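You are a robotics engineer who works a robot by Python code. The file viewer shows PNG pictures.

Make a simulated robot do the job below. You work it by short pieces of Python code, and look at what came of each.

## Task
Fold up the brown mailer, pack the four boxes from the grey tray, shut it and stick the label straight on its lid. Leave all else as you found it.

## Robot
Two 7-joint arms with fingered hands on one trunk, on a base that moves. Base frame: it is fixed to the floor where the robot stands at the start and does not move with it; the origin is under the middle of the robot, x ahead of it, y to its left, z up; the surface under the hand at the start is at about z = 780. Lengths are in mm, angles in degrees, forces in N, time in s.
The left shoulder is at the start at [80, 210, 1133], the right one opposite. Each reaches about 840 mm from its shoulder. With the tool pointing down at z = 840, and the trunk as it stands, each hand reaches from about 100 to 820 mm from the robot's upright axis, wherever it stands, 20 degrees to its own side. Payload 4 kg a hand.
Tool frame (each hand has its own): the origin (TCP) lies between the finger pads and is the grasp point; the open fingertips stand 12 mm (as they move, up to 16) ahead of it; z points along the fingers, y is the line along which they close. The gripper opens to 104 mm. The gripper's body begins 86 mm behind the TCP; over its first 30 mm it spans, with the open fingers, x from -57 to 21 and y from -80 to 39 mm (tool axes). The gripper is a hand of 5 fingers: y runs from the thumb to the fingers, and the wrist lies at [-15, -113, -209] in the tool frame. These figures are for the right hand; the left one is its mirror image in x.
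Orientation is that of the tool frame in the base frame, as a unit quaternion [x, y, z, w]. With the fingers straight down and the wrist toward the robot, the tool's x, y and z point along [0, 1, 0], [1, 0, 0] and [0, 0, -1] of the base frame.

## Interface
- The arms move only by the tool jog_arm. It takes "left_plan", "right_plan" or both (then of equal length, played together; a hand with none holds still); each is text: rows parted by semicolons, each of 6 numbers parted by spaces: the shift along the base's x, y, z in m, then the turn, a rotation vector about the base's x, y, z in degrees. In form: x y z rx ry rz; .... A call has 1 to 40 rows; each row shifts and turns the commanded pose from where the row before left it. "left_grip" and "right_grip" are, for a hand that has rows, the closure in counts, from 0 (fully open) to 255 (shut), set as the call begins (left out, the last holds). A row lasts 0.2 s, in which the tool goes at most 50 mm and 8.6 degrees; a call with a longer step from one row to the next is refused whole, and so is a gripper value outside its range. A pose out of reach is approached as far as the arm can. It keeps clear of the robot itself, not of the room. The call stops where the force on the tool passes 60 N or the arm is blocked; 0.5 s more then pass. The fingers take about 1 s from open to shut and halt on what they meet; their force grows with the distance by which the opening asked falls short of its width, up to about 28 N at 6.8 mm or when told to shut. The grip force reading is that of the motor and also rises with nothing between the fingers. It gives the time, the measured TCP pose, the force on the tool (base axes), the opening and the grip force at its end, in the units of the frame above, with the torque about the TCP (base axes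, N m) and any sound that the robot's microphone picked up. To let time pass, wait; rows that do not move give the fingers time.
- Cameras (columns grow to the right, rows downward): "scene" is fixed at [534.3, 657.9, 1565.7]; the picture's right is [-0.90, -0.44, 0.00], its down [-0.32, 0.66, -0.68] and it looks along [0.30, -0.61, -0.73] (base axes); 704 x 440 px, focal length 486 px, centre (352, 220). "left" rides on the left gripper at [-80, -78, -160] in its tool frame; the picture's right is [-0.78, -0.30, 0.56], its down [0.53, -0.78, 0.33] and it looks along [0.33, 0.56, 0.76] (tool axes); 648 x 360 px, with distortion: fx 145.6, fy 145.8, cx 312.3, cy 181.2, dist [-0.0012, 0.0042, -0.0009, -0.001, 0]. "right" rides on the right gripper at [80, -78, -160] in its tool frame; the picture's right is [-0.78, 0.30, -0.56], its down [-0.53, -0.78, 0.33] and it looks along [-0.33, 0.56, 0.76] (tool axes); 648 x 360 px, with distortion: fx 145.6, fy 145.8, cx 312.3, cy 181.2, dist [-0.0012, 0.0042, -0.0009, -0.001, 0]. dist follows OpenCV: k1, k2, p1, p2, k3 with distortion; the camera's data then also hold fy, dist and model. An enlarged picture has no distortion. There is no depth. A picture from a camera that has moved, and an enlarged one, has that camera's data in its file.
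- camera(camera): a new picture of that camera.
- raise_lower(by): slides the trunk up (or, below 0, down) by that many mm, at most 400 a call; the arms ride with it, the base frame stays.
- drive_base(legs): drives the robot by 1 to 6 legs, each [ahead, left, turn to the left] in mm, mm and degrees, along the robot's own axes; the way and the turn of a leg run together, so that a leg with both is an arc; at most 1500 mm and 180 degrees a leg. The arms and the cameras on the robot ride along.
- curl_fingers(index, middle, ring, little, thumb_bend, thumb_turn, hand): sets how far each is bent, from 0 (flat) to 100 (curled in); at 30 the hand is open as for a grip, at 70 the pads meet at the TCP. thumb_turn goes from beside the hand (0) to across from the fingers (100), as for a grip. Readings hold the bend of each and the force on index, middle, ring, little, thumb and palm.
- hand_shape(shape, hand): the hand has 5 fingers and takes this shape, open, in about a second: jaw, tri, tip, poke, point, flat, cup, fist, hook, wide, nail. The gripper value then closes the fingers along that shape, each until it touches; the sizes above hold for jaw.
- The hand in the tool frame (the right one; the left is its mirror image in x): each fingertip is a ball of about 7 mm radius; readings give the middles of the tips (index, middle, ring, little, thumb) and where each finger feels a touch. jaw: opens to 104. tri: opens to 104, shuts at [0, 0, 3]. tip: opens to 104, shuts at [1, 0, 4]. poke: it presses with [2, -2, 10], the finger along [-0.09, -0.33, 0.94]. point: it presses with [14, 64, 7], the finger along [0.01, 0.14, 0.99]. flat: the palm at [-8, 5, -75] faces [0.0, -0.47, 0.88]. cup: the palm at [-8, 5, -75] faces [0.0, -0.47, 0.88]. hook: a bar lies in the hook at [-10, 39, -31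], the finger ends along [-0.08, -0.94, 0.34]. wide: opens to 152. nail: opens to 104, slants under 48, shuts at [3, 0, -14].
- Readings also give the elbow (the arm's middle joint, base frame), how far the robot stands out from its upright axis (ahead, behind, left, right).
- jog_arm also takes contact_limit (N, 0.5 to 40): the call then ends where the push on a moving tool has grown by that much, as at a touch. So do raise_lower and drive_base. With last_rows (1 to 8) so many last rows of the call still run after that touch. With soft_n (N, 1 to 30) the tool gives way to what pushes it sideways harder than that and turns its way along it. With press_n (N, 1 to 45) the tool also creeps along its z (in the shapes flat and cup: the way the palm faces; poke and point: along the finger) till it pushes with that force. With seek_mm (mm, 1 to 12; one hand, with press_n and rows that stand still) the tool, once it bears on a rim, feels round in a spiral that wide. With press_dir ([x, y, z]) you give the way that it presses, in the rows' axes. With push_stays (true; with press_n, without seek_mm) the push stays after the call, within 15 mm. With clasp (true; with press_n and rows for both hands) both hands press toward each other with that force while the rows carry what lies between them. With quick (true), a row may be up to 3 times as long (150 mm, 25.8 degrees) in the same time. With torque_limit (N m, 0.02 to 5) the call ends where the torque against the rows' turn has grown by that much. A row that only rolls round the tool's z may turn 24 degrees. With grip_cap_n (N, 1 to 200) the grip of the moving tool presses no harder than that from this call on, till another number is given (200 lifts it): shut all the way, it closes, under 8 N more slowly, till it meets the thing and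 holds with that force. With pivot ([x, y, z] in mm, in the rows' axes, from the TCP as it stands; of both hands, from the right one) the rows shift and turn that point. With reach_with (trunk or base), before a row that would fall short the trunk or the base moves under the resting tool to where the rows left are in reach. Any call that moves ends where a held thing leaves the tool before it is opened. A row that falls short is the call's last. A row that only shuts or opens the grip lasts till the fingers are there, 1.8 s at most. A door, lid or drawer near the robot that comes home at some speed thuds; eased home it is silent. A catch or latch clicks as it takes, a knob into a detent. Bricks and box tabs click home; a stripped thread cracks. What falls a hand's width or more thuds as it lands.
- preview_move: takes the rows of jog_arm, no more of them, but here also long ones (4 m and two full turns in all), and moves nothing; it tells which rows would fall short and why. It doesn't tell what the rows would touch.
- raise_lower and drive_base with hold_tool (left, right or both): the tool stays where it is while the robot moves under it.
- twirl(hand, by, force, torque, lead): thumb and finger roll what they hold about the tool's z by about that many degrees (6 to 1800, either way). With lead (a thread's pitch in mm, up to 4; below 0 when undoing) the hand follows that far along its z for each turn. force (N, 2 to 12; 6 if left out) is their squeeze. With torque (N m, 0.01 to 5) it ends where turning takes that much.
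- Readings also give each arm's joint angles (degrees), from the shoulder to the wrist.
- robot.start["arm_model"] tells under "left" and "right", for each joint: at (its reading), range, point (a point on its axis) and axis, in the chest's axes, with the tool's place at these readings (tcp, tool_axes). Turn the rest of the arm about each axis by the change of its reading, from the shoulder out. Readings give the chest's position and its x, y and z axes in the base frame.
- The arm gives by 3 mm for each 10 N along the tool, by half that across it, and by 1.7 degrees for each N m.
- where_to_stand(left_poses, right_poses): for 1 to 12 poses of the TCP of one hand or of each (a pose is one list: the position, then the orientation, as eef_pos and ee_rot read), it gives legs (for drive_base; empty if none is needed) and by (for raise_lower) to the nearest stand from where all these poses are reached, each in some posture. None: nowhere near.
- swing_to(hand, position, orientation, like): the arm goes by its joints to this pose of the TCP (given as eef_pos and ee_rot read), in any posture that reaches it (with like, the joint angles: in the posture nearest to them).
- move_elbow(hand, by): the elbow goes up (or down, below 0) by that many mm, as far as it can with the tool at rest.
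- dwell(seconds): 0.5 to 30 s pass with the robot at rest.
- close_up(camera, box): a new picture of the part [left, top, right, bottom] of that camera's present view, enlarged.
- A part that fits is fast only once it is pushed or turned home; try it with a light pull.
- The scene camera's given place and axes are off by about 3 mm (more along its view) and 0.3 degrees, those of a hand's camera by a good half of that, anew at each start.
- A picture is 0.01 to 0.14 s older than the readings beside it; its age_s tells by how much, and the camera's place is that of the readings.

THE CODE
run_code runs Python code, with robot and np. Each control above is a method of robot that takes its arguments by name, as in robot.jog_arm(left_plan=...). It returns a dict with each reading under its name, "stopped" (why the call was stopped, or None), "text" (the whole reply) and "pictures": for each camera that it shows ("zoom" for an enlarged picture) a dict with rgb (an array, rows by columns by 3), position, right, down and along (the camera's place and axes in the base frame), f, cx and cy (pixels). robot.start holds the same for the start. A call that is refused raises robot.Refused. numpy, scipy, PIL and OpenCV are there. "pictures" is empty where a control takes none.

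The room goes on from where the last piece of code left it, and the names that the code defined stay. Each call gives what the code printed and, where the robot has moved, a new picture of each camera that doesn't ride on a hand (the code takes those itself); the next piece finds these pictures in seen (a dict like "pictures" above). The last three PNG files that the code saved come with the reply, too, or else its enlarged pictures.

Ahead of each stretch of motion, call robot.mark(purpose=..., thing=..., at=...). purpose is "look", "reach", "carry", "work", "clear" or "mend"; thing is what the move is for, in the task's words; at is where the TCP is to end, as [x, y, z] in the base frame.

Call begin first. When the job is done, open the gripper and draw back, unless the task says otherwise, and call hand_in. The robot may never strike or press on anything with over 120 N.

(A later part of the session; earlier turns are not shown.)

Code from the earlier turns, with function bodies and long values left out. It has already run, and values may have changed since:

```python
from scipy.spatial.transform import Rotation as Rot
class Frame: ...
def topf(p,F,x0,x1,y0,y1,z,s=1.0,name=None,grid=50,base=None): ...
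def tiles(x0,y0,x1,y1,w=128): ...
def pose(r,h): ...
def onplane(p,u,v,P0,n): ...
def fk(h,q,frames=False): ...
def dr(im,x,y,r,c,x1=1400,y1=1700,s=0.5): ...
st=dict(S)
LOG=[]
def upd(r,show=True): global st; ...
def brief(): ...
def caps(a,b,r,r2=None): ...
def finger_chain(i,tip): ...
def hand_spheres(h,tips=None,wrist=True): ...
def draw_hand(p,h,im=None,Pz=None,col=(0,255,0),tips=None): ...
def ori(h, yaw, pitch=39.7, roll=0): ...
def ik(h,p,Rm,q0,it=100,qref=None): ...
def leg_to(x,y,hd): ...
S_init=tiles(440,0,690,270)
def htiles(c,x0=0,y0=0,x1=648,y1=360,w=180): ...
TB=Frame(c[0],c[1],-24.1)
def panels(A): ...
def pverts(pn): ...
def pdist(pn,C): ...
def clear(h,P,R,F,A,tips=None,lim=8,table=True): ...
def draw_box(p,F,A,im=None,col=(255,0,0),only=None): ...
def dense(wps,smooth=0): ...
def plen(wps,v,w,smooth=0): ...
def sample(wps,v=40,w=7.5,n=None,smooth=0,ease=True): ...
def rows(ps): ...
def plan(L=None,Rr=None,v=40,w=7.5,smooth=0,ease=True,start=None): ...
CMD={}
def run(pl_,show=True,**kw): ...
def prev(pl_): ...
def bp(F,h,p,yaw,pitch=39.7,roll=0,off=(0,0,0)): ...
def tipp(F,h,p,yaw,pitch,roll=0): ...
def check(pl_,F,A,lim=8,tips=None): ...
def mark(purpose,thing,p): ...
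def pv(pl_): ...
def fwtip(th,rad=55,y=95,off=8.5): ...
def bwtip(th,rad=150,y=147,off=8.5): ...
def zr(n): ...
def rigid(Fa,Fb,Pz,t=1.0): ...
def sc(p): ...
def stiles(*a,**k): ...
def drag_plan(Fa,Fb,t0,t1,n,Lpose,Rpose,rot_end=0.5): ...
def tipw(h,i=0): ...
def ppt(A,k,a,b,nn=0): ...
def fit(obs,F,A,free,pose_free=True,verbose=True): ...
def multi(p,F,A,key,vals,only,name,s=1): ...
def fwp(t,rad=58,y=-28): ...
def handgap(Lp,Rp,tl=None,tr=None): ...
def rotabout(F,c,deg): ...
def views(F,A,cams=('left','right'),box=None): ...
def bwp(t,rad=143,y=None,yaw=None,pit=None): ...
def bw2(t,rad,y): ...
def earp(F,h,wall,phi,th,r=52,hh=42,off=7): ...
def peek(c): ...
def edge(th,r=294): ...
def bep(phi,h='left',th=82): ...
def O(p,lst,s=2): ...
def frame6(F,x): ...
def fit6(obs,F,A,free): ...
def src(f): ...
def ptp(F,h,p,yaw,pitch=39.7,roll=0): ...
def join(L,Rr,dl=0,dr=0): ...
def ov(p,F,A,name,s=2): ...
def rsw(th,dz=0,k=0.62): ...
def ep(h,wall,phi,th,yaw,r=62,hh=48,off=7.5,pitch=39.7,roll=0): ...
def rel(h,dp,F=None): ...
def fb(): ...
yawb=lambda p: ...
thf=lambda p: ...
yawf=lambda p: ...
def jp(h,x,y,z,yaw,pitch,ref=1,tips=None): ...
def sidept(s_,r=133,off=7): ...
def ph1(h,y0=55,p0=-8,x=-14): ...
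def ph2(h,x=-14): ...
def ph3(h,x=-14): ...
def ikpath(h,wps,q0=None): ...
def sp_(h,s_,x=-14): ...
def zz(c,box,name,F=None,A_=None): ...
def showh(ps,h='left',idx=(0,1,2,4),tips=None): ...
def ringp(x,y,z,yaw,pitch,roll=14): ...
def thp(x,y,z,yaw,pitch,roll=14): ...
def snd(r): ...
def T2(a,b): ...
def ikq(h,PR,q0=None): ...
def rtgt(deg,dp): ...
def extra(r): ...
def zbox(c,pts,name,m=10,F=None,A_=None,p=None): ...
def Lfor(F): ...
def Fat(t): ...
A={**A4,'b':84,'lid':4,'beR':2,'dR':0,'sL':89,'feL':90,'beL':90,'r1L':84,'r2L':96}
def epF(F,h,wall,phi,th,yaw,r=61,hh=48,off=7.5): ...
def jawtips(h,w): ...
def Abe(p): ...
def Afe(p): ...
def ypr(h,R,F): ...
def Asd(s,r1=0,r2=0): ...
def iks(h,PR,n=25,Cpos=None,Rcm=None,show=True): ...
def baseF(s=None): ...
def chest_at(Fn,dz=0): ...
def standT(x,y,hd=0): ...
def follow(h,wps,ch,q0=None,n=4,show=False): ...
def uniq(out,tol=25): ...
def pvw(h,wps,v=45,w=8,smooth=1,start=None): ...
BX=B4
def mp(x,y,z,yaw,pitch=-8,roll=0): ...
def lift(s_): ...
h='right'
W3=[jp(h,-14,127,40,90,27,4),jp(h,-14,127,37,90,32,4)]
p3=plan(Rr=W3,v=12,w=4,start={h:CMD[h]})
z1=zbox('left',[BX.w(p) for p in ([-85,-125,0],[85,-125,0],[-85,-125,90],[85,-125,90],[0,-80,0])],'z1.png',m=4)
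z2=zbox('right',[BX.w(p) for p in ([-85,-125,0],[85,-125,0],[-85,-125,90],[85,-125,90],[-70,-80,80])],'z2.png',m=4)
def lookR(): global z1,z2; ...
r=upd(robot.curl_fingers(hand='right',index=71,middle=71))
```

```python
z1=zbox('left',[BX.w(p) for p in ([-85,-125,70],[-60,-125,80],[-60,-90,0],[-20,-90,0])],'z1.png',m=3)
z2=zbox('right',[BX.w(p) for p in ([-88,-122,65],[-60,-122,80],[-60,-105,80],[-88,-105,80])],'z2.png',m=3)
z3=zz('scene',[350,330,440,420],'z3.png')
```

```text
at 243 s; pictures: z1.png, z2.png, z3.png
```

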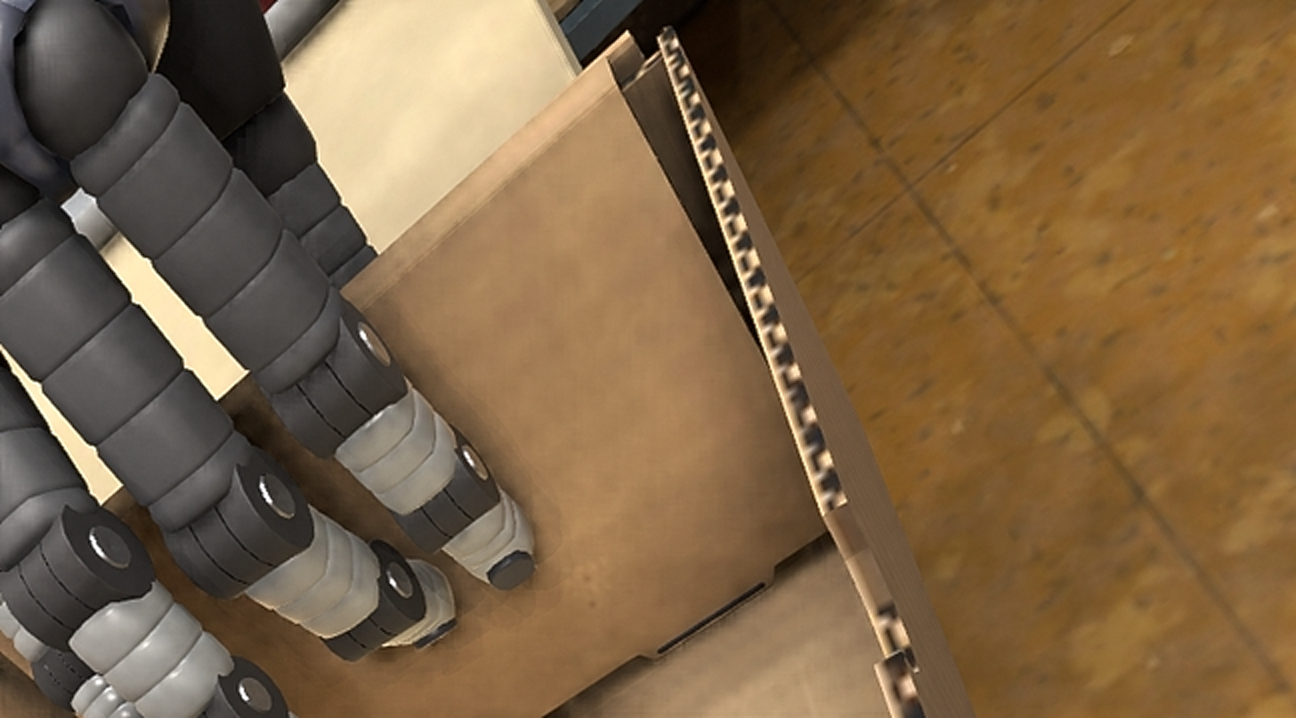

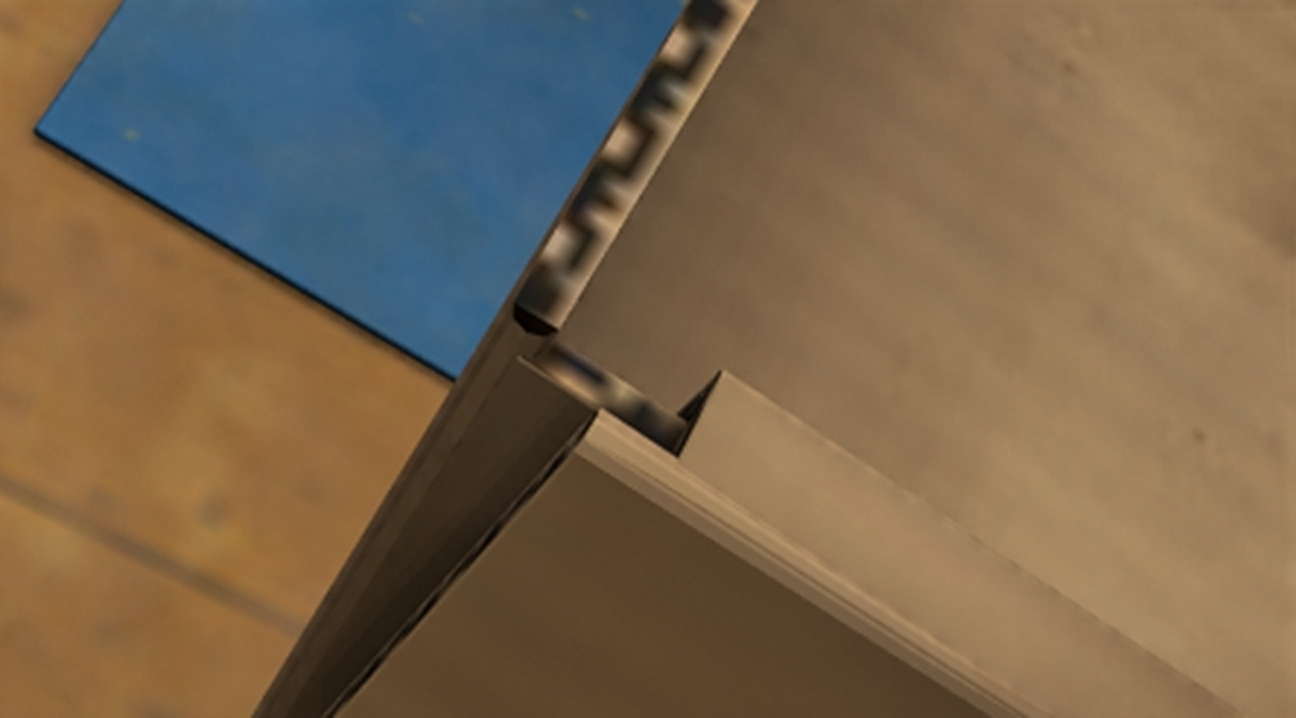

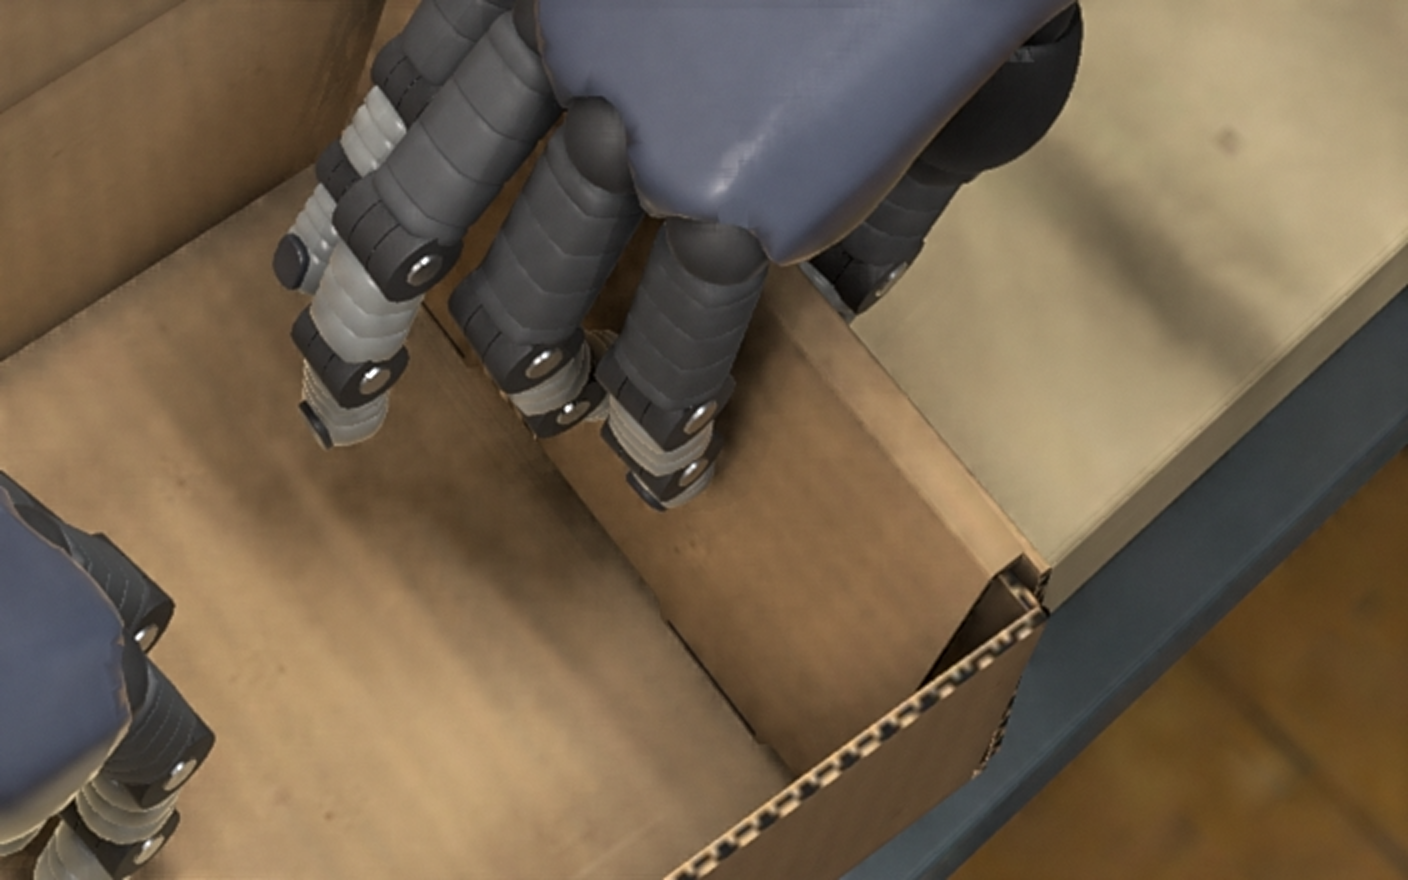

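```python
P_,R_=CMD['right']
ps=[(P_,R_),(P_+[0,0,2],R_),(P_+[0,0,4],R_),(P_+[0,0,4],R_)]
r=run({'right':ps},False); extra(r); fb(); print(st['right_bend'],st['right_finger forces']); print([BX.l(tipw('right',i)).round(1) for i in (0,1,4)])
z1=zbox('left',[BX.w(p) for p in ([-85,-125,70],[-60,-125,80],[-60,-90,0],[-20,-90,0])],'z1.png',m=3)
z3=zz('scene',[350,330,440,420],'z3.png')
```

```text
left F [-1.8  0.8 24.9] T [0.15 0.25 0.02] tip [-10.3  15.1  10.4] tcp [-8.9 41.4 13.9]
right F [-0.9  2.  -4.2] T [0.04 0.06 0.  ] tip [-21.1 -94.3  40.1] tcp [ -13.9 -112.1   43.8]
[60.0, 60.0, 30.0, 30.0, 67.0, 100.0] [5.5, 6.5, 0.0, 0.0, 10.9, 0.1]
[array([-21.1, -94.3,  40.1]), array([ -1.4, -94.3,  39.6]), array([ -13.9, -124.6,   38.9])]
at 244 s; pictures: scene, z1.png, z3.png
```

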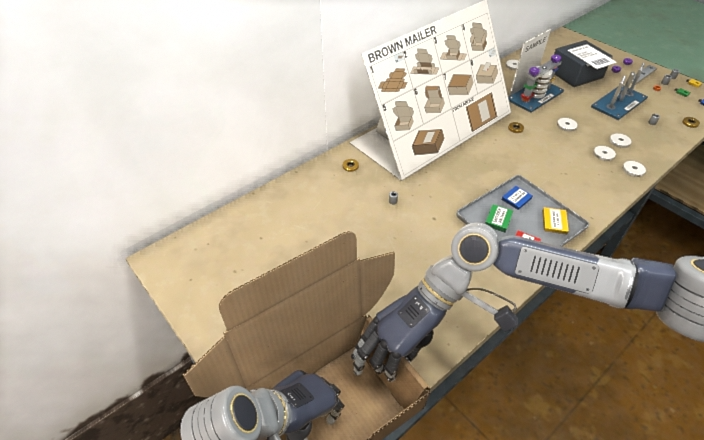

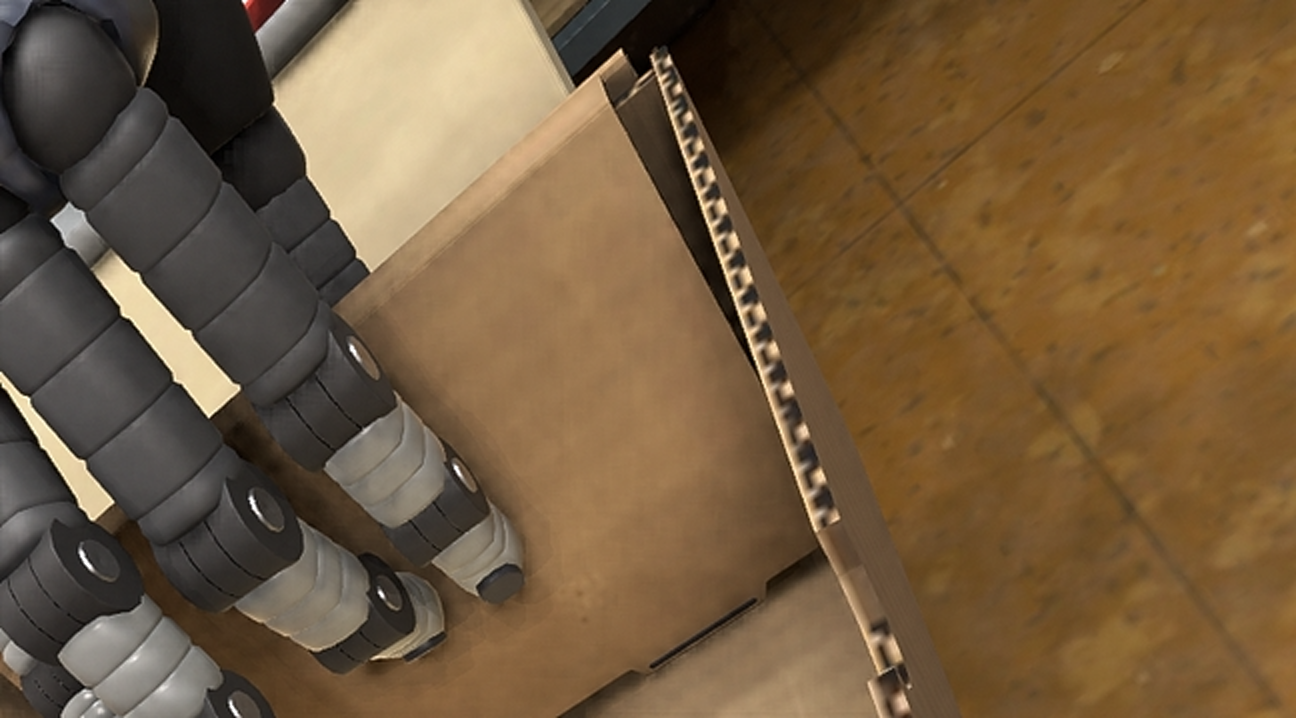

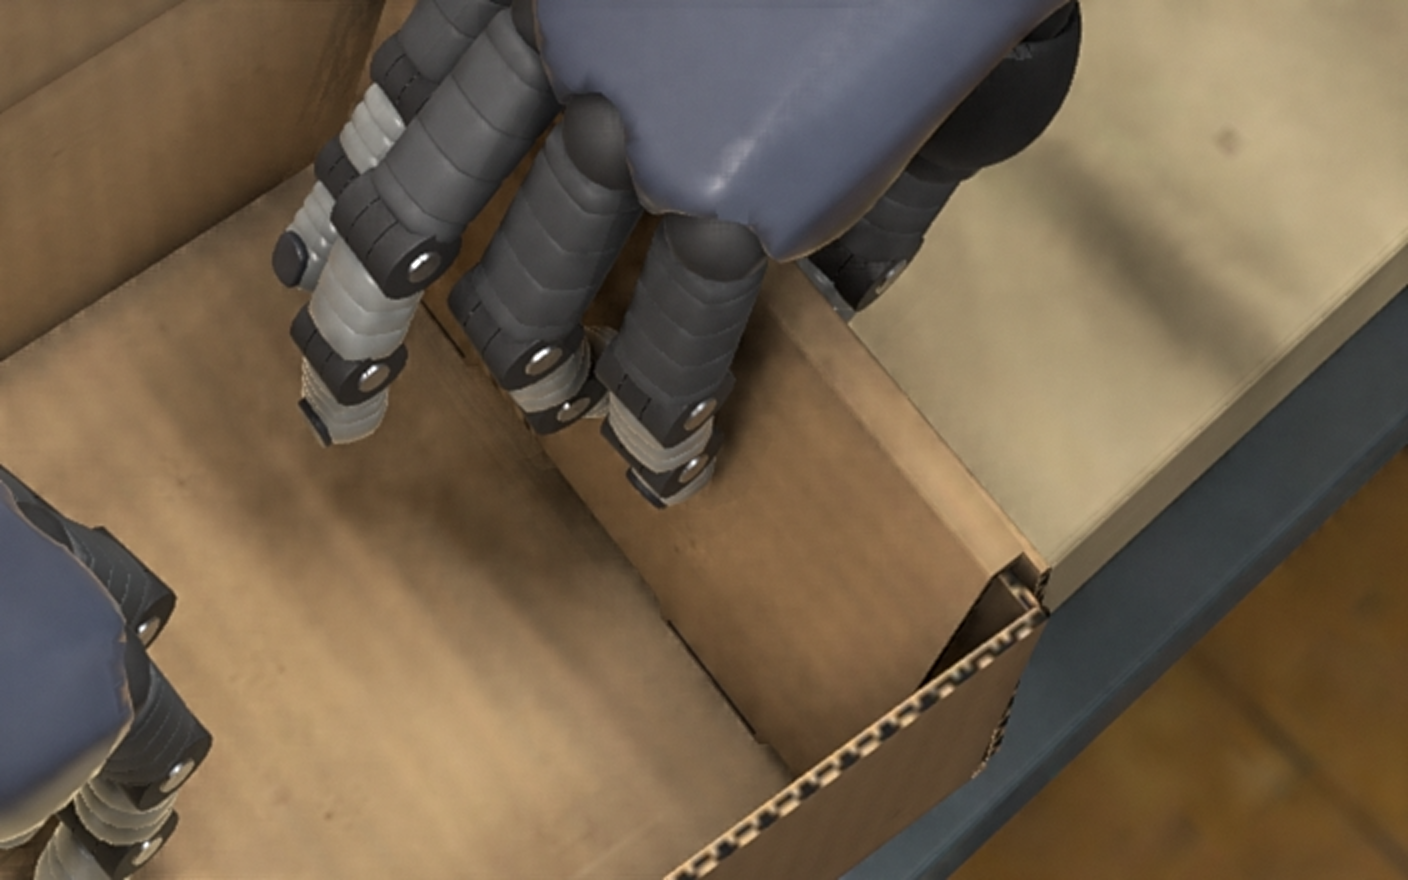

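```python
for k in range(2):
    r=upd(robot.curl_fingers(hand='right',index=72,middle=72,ring=72),False); extra(r); print(st['time_s'],st['right_bend'],st['right_finger forces'],[BX.l(tipw('right',i)).round(1) for i in (0,1,2,4)])
    if st['right_finger forces'][2]>4: break
fb()
z1=zbox('left',[BX.w(p) for p in ([-85,-125,70],[-60,-125,80],[-60,-90,0],[-20,-90,0])],'z1.png',m=3)
z3=zz('scene',[350,330,440,420],'z3.png')
```

```text
245.4 [63.0, 63.0, 65.0, 30.0, 69.0, 100.0] [5.9, 6.8, 3.9, 0.1, 14.2, 0.1] [array([-19.3, -97.2,  43. ]), array([ -1.5, -98.7,  43.2]), array([ 15.5, -99.3,  48.4]), array([ -13.4, -124.8,   40.3])]
246.7 [71.0, 71.0, 71.0, 30.0, 67.0, 100.0] [5.8, 6.0, 5.6, 0.0, 15.6, 0.0] [array([ -20.6, -108.9,   43.3]), array([  -4.9, -109.3,   44.2]), array([  13.7, -109.1,   46.3]), array([ -13.8, -127.9,   38.9])]
left F [ 0.5 -3.1 22. ] T [0.09 0.15 0.03] tip [-10.8  15.9   9.2] tcp [-9.4 42.2 12.7]
right F [-1.3  1.9 -2.8] T [-0.08 -0.07  0.17] tip [ -20.6 -108.9   43.3] tcp [ -14.  -114.3   44.5]
at 247 s; pictures: scene, z1.png, z3.png
```

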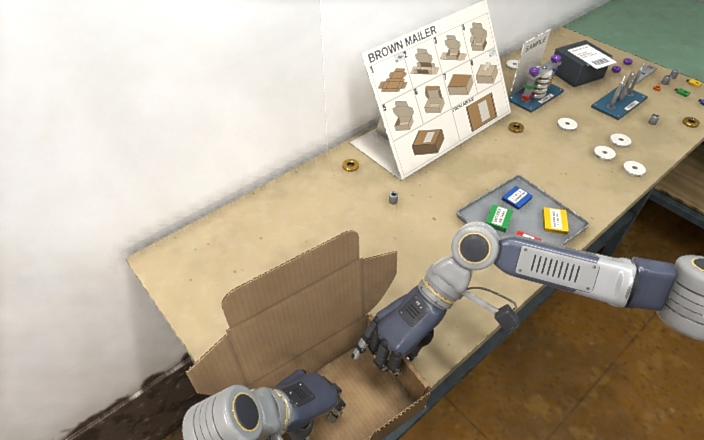

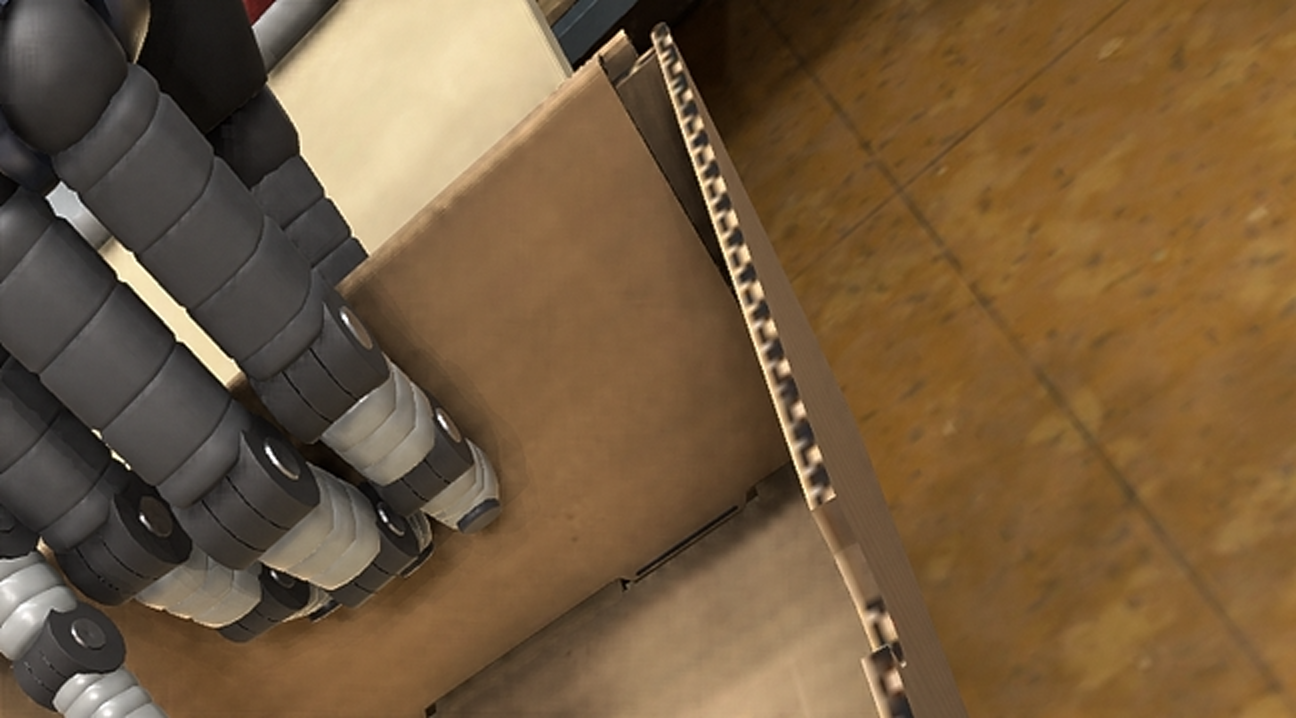

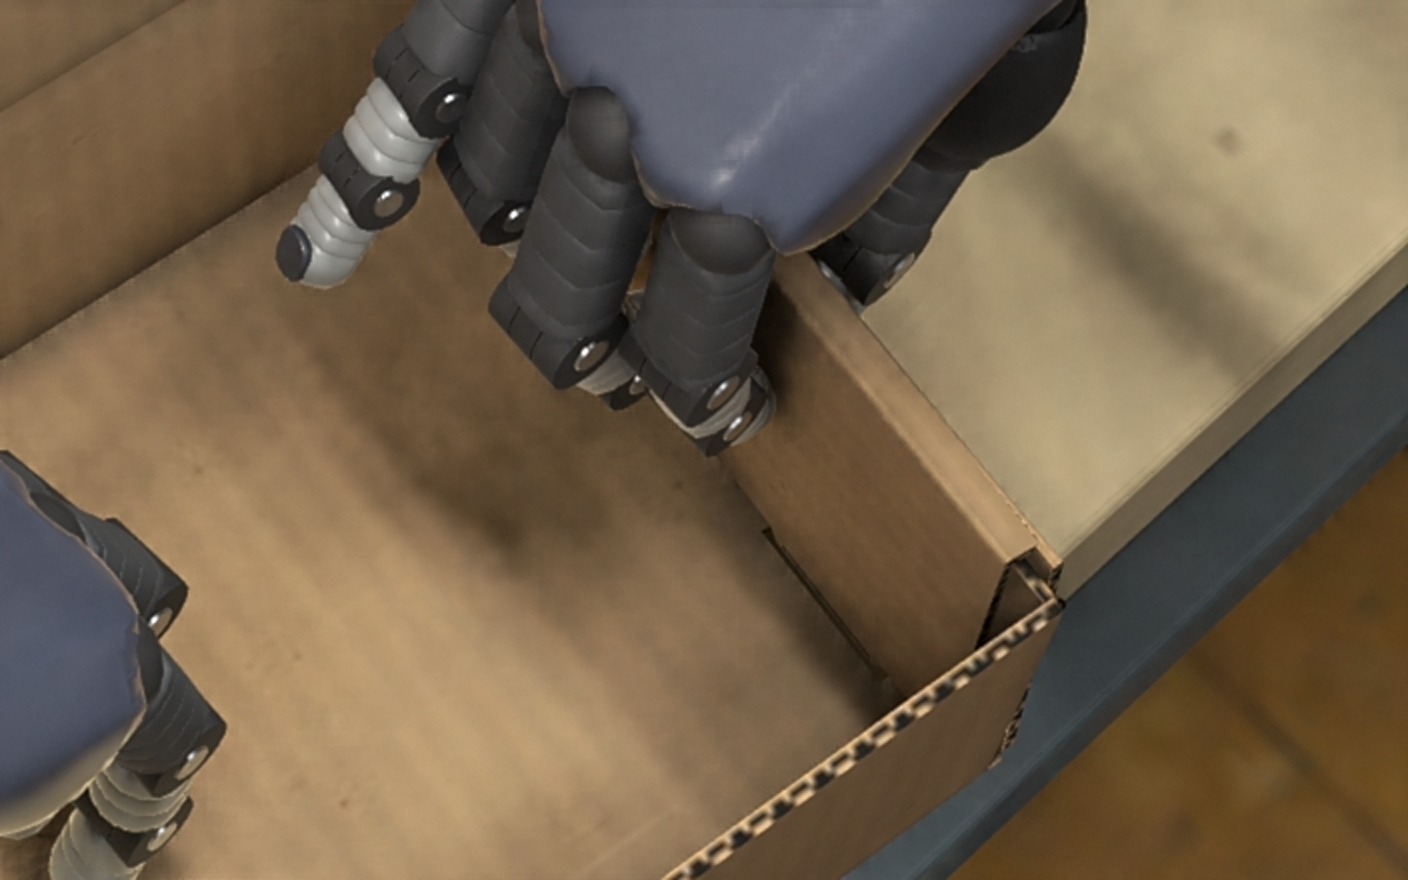

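```python
P_,R_=CMD['right']
ps=[(P_+[0,0,-z],R_) for z in (0,4,8,11,13,13)]
mark('work','brown mailer: right tabs',ps[-1][0])
r=run({'right':ps},False); extra(r); fb(); print(st['right_bend'],st['right_finger forces']); print([BX.l(tipw('right',i)).round(1) for i in (0,1,4)])
z1=zbox('left',[BX.w(p) for p in ([-85,-125,70],[-60,-125,80],[-60,-90,0],[-20,-90,0])],'z1.png',m=3)
z3=zz('scene',[350,330,440,420],'z3.png')
last=None
for s in LOG:
    if 176<s['time_s']<200 and s['time_s']!=last:
        last=s['time_s']; P,R=pose(s,'right'); t=np.array(s['right_fingertips'])
        print(s['time_s'],'yp',ypr('right',R,TB).round(0),'idx',TB.l(P+R.apply(t[0])).round(0),'F',TB.lv(s['right_contact_force']).round(0),s['right_bend'][0],s['right_shape'])
```

```text
left F [ 1.1 -3.1 21.3] T [ 0.04  0.13 -0.02] tip [-12.2  18.5   9.7] tcp [-9.8 40.9 13. ]
right F [-1.7 -1.2 17.2] T [-0.23 -0.05  0.21] tip [ -20.9 -109.2   42.1] tcp [ -14.3 -114.5   43.3]
[71.0, 72.0, 71.0, 30.0, 66.0, 100.0] [6.5, 6.6, 6.7, 0.0, 21.5, 0.0]
[array([ -20.9, -109.2,   42.1]), array([  -5.2, -109.6,   43. ]), array([ -13.8, -128.7,   37.4])]
176.5 yp [ 5. 29.  2.] idx [ 149. -113.  257.] F [ 0.  5. 10.] 70.0 jaw
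181.1 yp [19. 29. -0.] idx [  50. -105.  311.] F [ 0. -1.  0.] 56.0 jaw
182.7 yp [19. 29. -0.] idx [ 85. -85. 324.] F [ 0.  0. -1.] 27.0 point
184.6 yp [48. 30. -0.] idx [ 20. -21. 100.] F [-0. -0. -0.] 29.0 point
186.3 yp [49. 28.  1.] idx [ 24. -17.  84.] F [-3. -4. 10.] 26.0 point
187.8 yp [49. 27.  1.] idx [ 23. -20.  84.] F [ 0. -1. 15.] 23.0 point
189.1 yp [49. 34.  1.] idx [ 23. -21.  84.] F [ 3. -1. 25.] 27.0 point
190.9 yp [48. 34.  1.] idx [ 24. -22.  84.] F [ 4.  1. 26.] 29.0 point
192.2 yp [48. 34.  1.] idx [ 24. -21.  82.] F [ 4. -1. 29.] 29.0 point
192.9 yp [49. 34.  1.] idx [ 23. -23.  83.] F [ 3. -1. 29.] 29.0 point
193.8 yp [49. 34.  1.] idx [ 23. -22.  83.] F [ 4. -2. 29.] 29.0 point
194.5 yp [49. 34.  1.] idx [ 23. -22.  83.] F [ 3. -1. 30.] 29.0 point
195.8 yp [49. 34.  1.] idx [ 24. -22.  82.] F [ 5.  2. 27.] 29.0 point
198.8 yp [64. 38. -1.] idx [  73. -173.   97.] F [0. 0. 0.] 29.0 point
at 248 s; pictures: scene, z1.png, z3.png
```

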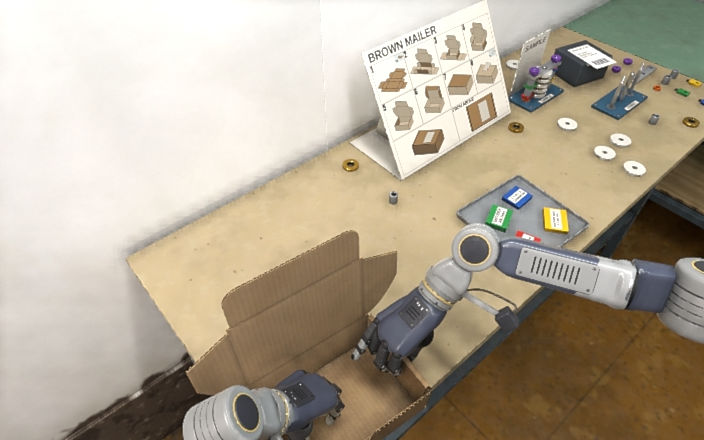

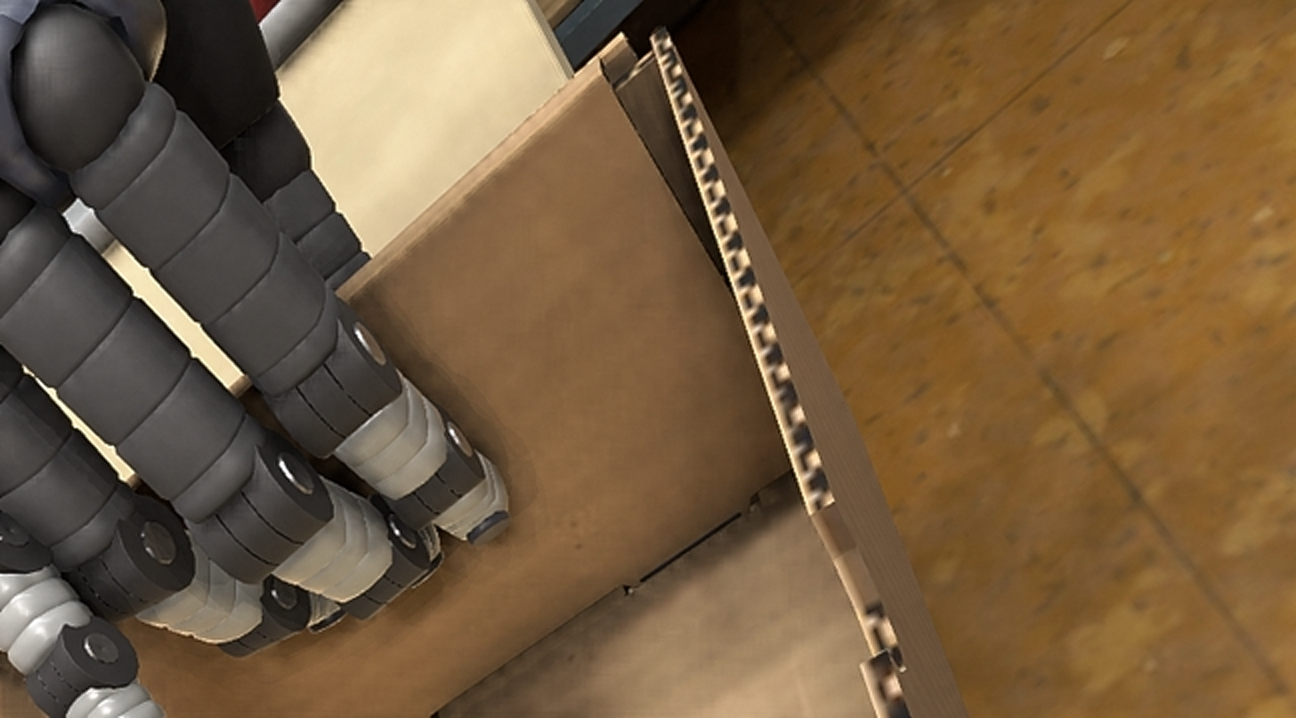

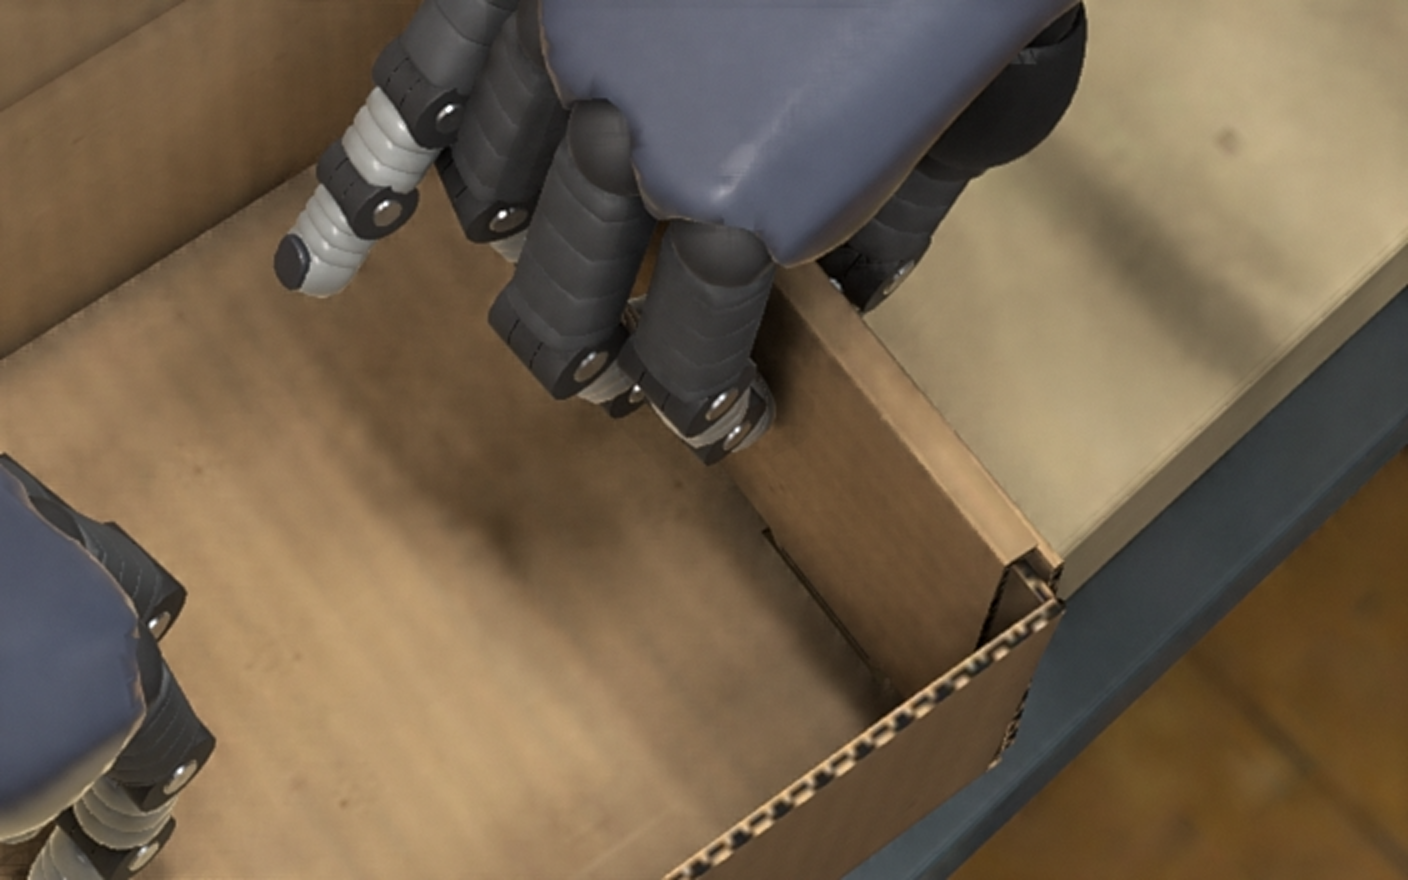

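```python
P_,R_=CMD['right']; ax=BX.wv([-1,0,0])
ps=[(P_+[0,0,-z],Rot.from_rotvec(ax*a,degrees=True)*R_) for z,a in ((0,0),(2.5,2.5),(5,5),(7,7.5),(8,9),(8,9))]
print(ypr('right',ps[-1][1],BX).round())
r=run({'right':ps},False); extra(r); fb(); print(st['right_bend'],st['right_finger forces']); print([BX.l(tipw('right',i)).round(1) for i in (0,1,4)])
z1=zbox('left',[BX.w(p) for p in ([-70,-115,20],[60,-115,20],[-60,-100,0],[60,-100,0])],'z1.png',m=3)
z3=zz('scene',[350,330,440,420],'z3.png')
```

```text
[90. 41.  0.]
EXTRA ['heard: click, click']
left F [ 1.6 -0.8 19.8] T [ 0.07  0.1  -0.08] tip [-12.7  18.1   9.2] tcp [-10.   41.7  13.1]
right F [-1.3 -0.2 22.3] T [-0.21 -0.13  0.24] tip [ -16.6 -110.9   37.4] tcp [ -10.9 -113.3   38.5]
[72.0, 72.0, 72.0, 30.0, 65.0, 100.0] [6.2, 6.5, 8.9, 0.0, 20.9, 0.0]
[array([ -16.6, -110.9,   37.4]), array([  -2.3, -109.7,   38.6]), array([ -12.1, -128.5,   34.7])]
at 250 s; pictures: scene, z1.png, z3.png
```

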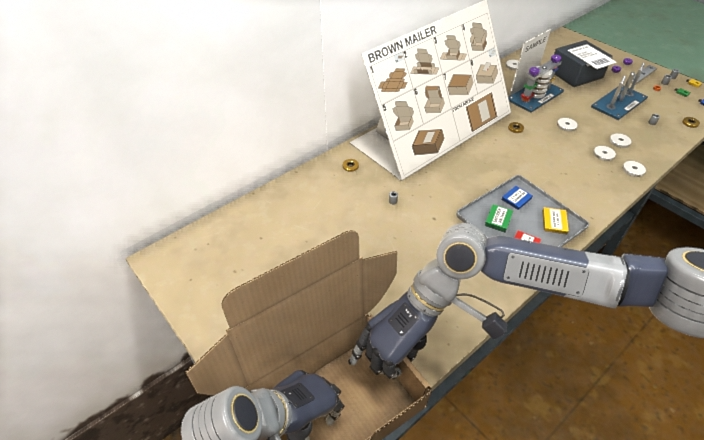

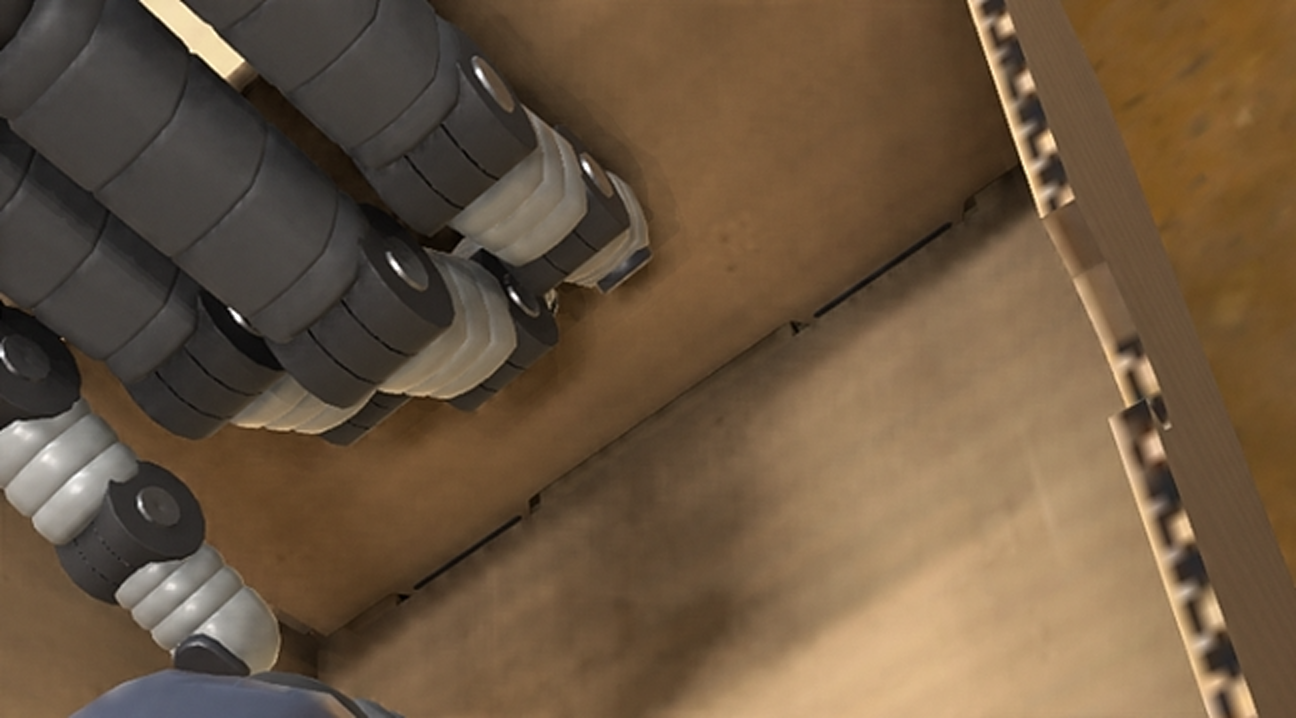

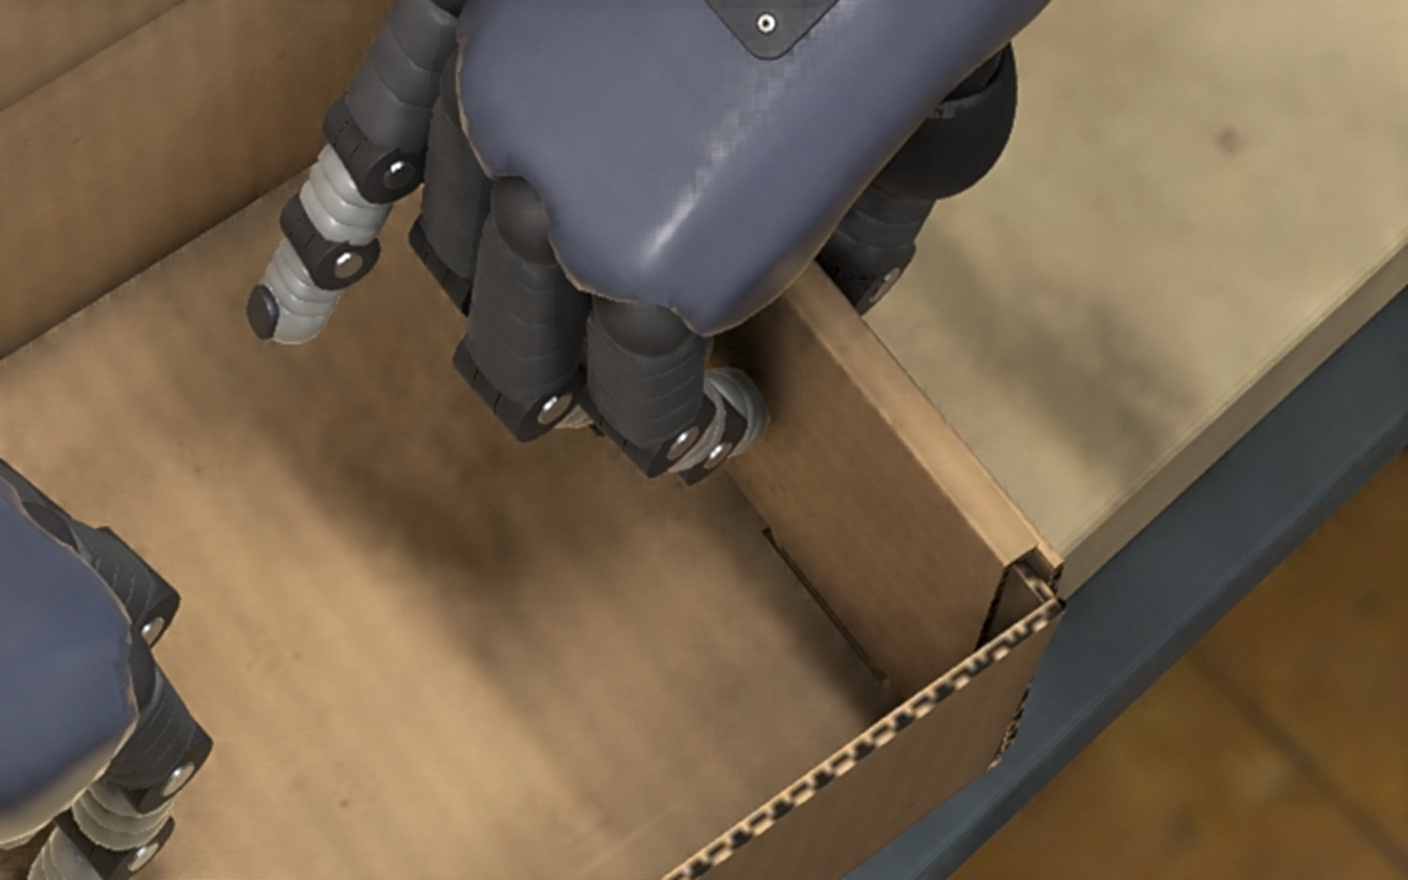

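```python
A.update(sR=90.,r1R=86.,r2R=94.)
Lc=pose(st,'left'); Lcmd=CMD['left']
WL=[bp(BX,'left',[-12,44,60],-80),bp(BX,'left',[-20,62,108],-79),bp(BX,'left',[-35,150,122],-75),bp(BX,'left',[-45,225,125],-70)]
pl_=plan(L=WL,v=35,smooth=1,start={'left':Lcmd})
check(pl_,BX,A,lim=6)
P_,R_=CMD['right']; pr_=[(P_+[0,0,z],R_) for z in (0,3,6,9)]
mark('clear','brown mailer',WL[-1][0])
r=run(join(pl_['left'],pr_)); extra(r); fb(); print(st['right_bend'])
V=views(BX,A)
```

```text
left 0 {'base:m2': 0.3, 'base:t3': -6.9, 'base:m3': -7.0, 'base:i3': -7.1, 'base:i2': 5.1, 'base:r3': -4.7, 'base:r2': 4.5, 'table:m2': 3.8, 'table:t3': -3.4, 'table:m3': -5.5, 'table:i3': -5.4, 'table:r3': -1.2}
left err [ 0.5  0.7 -1.4] [ 0.2 -0.5  0.2]
right err [3.1 2.3 5.1] [ 0.  -0.4  0. ]
t 252.0 stopped: None
  left [767.9, 606.8, 905.1] F [-0.2, 0.0, 0.2] T [-0.02, 0.01, -0.01] w 36.9 ff [0.0, 0.1, 0.0, 0.1, 0.1, 0.1] q [75.7, 66.1, -61.1, 76.0, 93.0, -95.5, -65.3]
  right [628.1, 297.4, 820.4] F [-0.5, -0.1, 9.4] T [-0.13, 0.04, 0.16] w 4.9 ff [6.6, 5.2, 6.4, 0.1, 17.6, 0.0] q [4.8, 72.5, -79.9, 51.2, 100.5, -66.1, -60.5]
  !! right_touch: [[5.9, -1.6, 1.5], [-9.7, -2.4, 0.3], [-24.9, -3.1, -3.5], -, [0.8, -11.2, 2.9]]
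left F [-0.2 -0.1  0.2] T [-0.02 -0.   -0.01] tip [-41.9 200.2 119.7] tcp [-44.9 225.9 123.6]
right F [-0.4 -0.3  9.4] T [-0.13 -0.03  0.16] tip [ -17.3 -107.4   36.8] tcp [ -12.2 -112.1   38.9]
[72.0, 72.0, 73.0, 30.0, 66.0, 100.0]
at 252 s; pictures: scene, left.png, right.png
```

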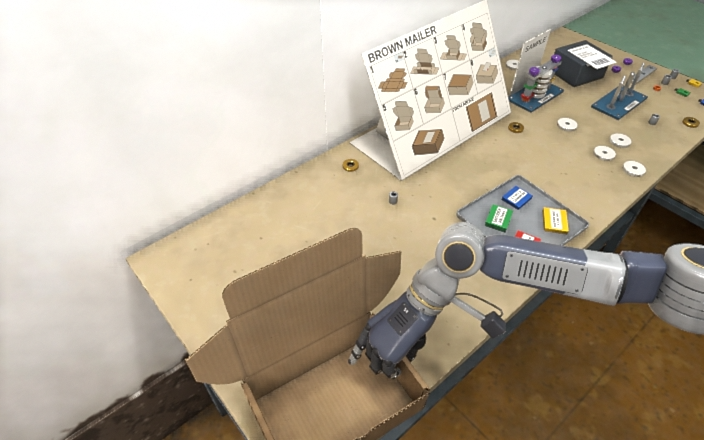

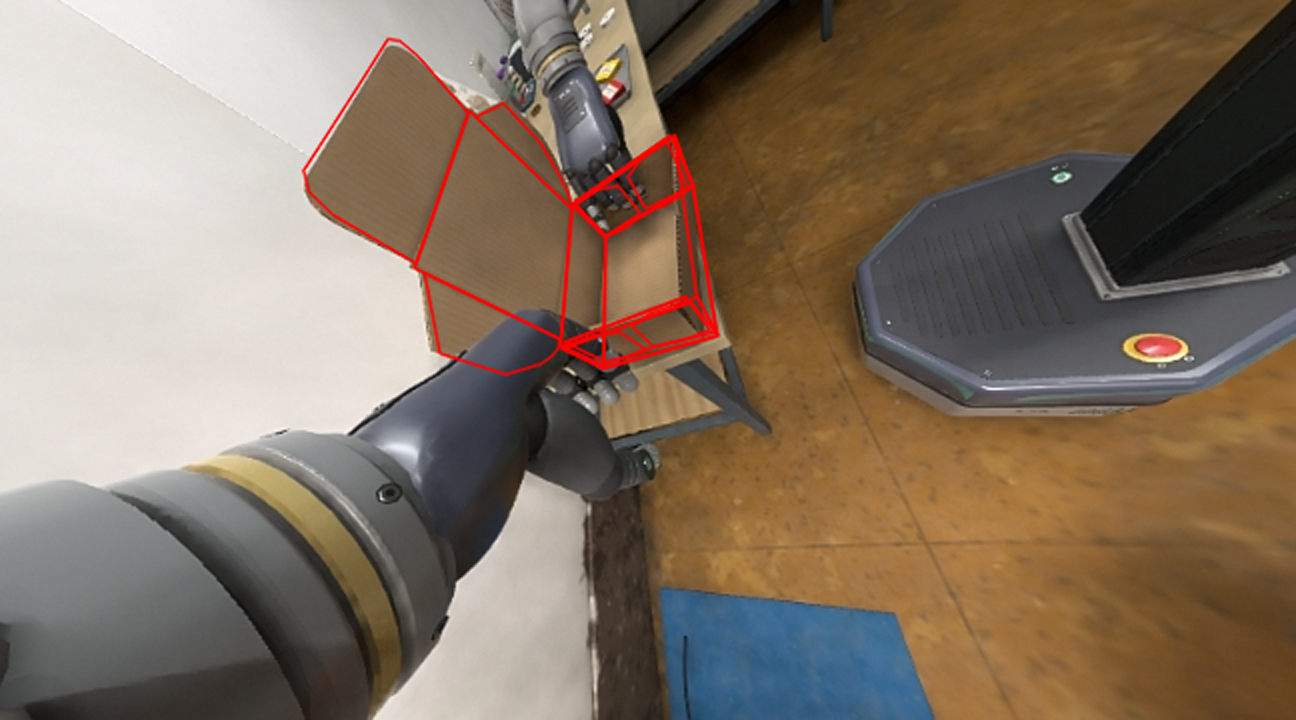

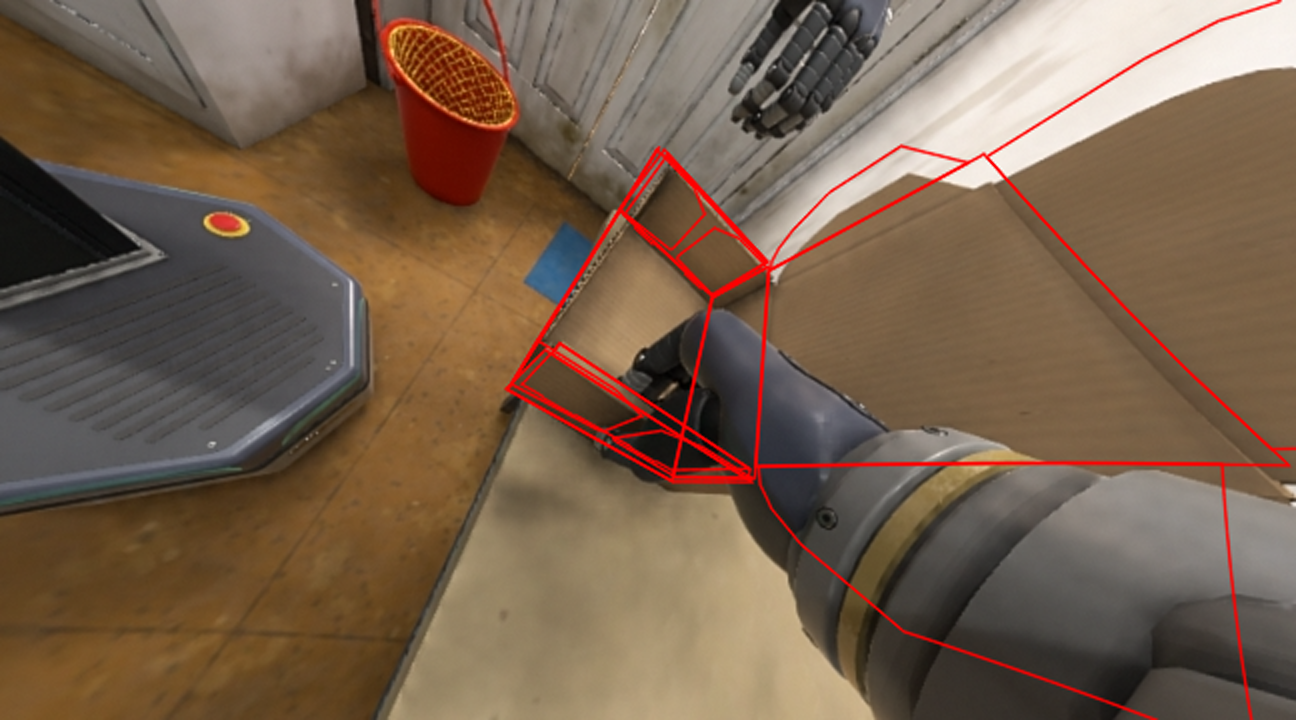

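```python
z1=zbox('left',[BX.w(p) for p in ([-85,-125,78],[85,-125,78],[-85,125,0],[85,125,0],[-85,125,80],[85,125,80])],'z1.png',m=6)
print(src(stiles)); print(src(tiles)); print(type(S_init),len(S_init))
im=topf([sc(p) for p in S_init],TB,20,270,-850,-570,15,s=4,name='z2.png',grid=50)
```

```text
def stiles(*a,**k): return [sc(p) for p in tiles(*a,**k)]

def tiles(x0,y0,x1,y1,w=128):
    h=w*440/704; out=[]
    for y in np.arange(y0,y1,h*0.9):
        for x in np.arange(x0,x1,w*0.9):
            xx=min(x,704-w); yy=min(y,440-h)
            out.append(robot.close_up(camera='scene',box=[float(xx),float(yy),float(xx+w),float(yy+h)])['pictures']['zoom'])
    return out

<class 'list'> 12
at 252 s; pictures: z1.png, z2.png
```

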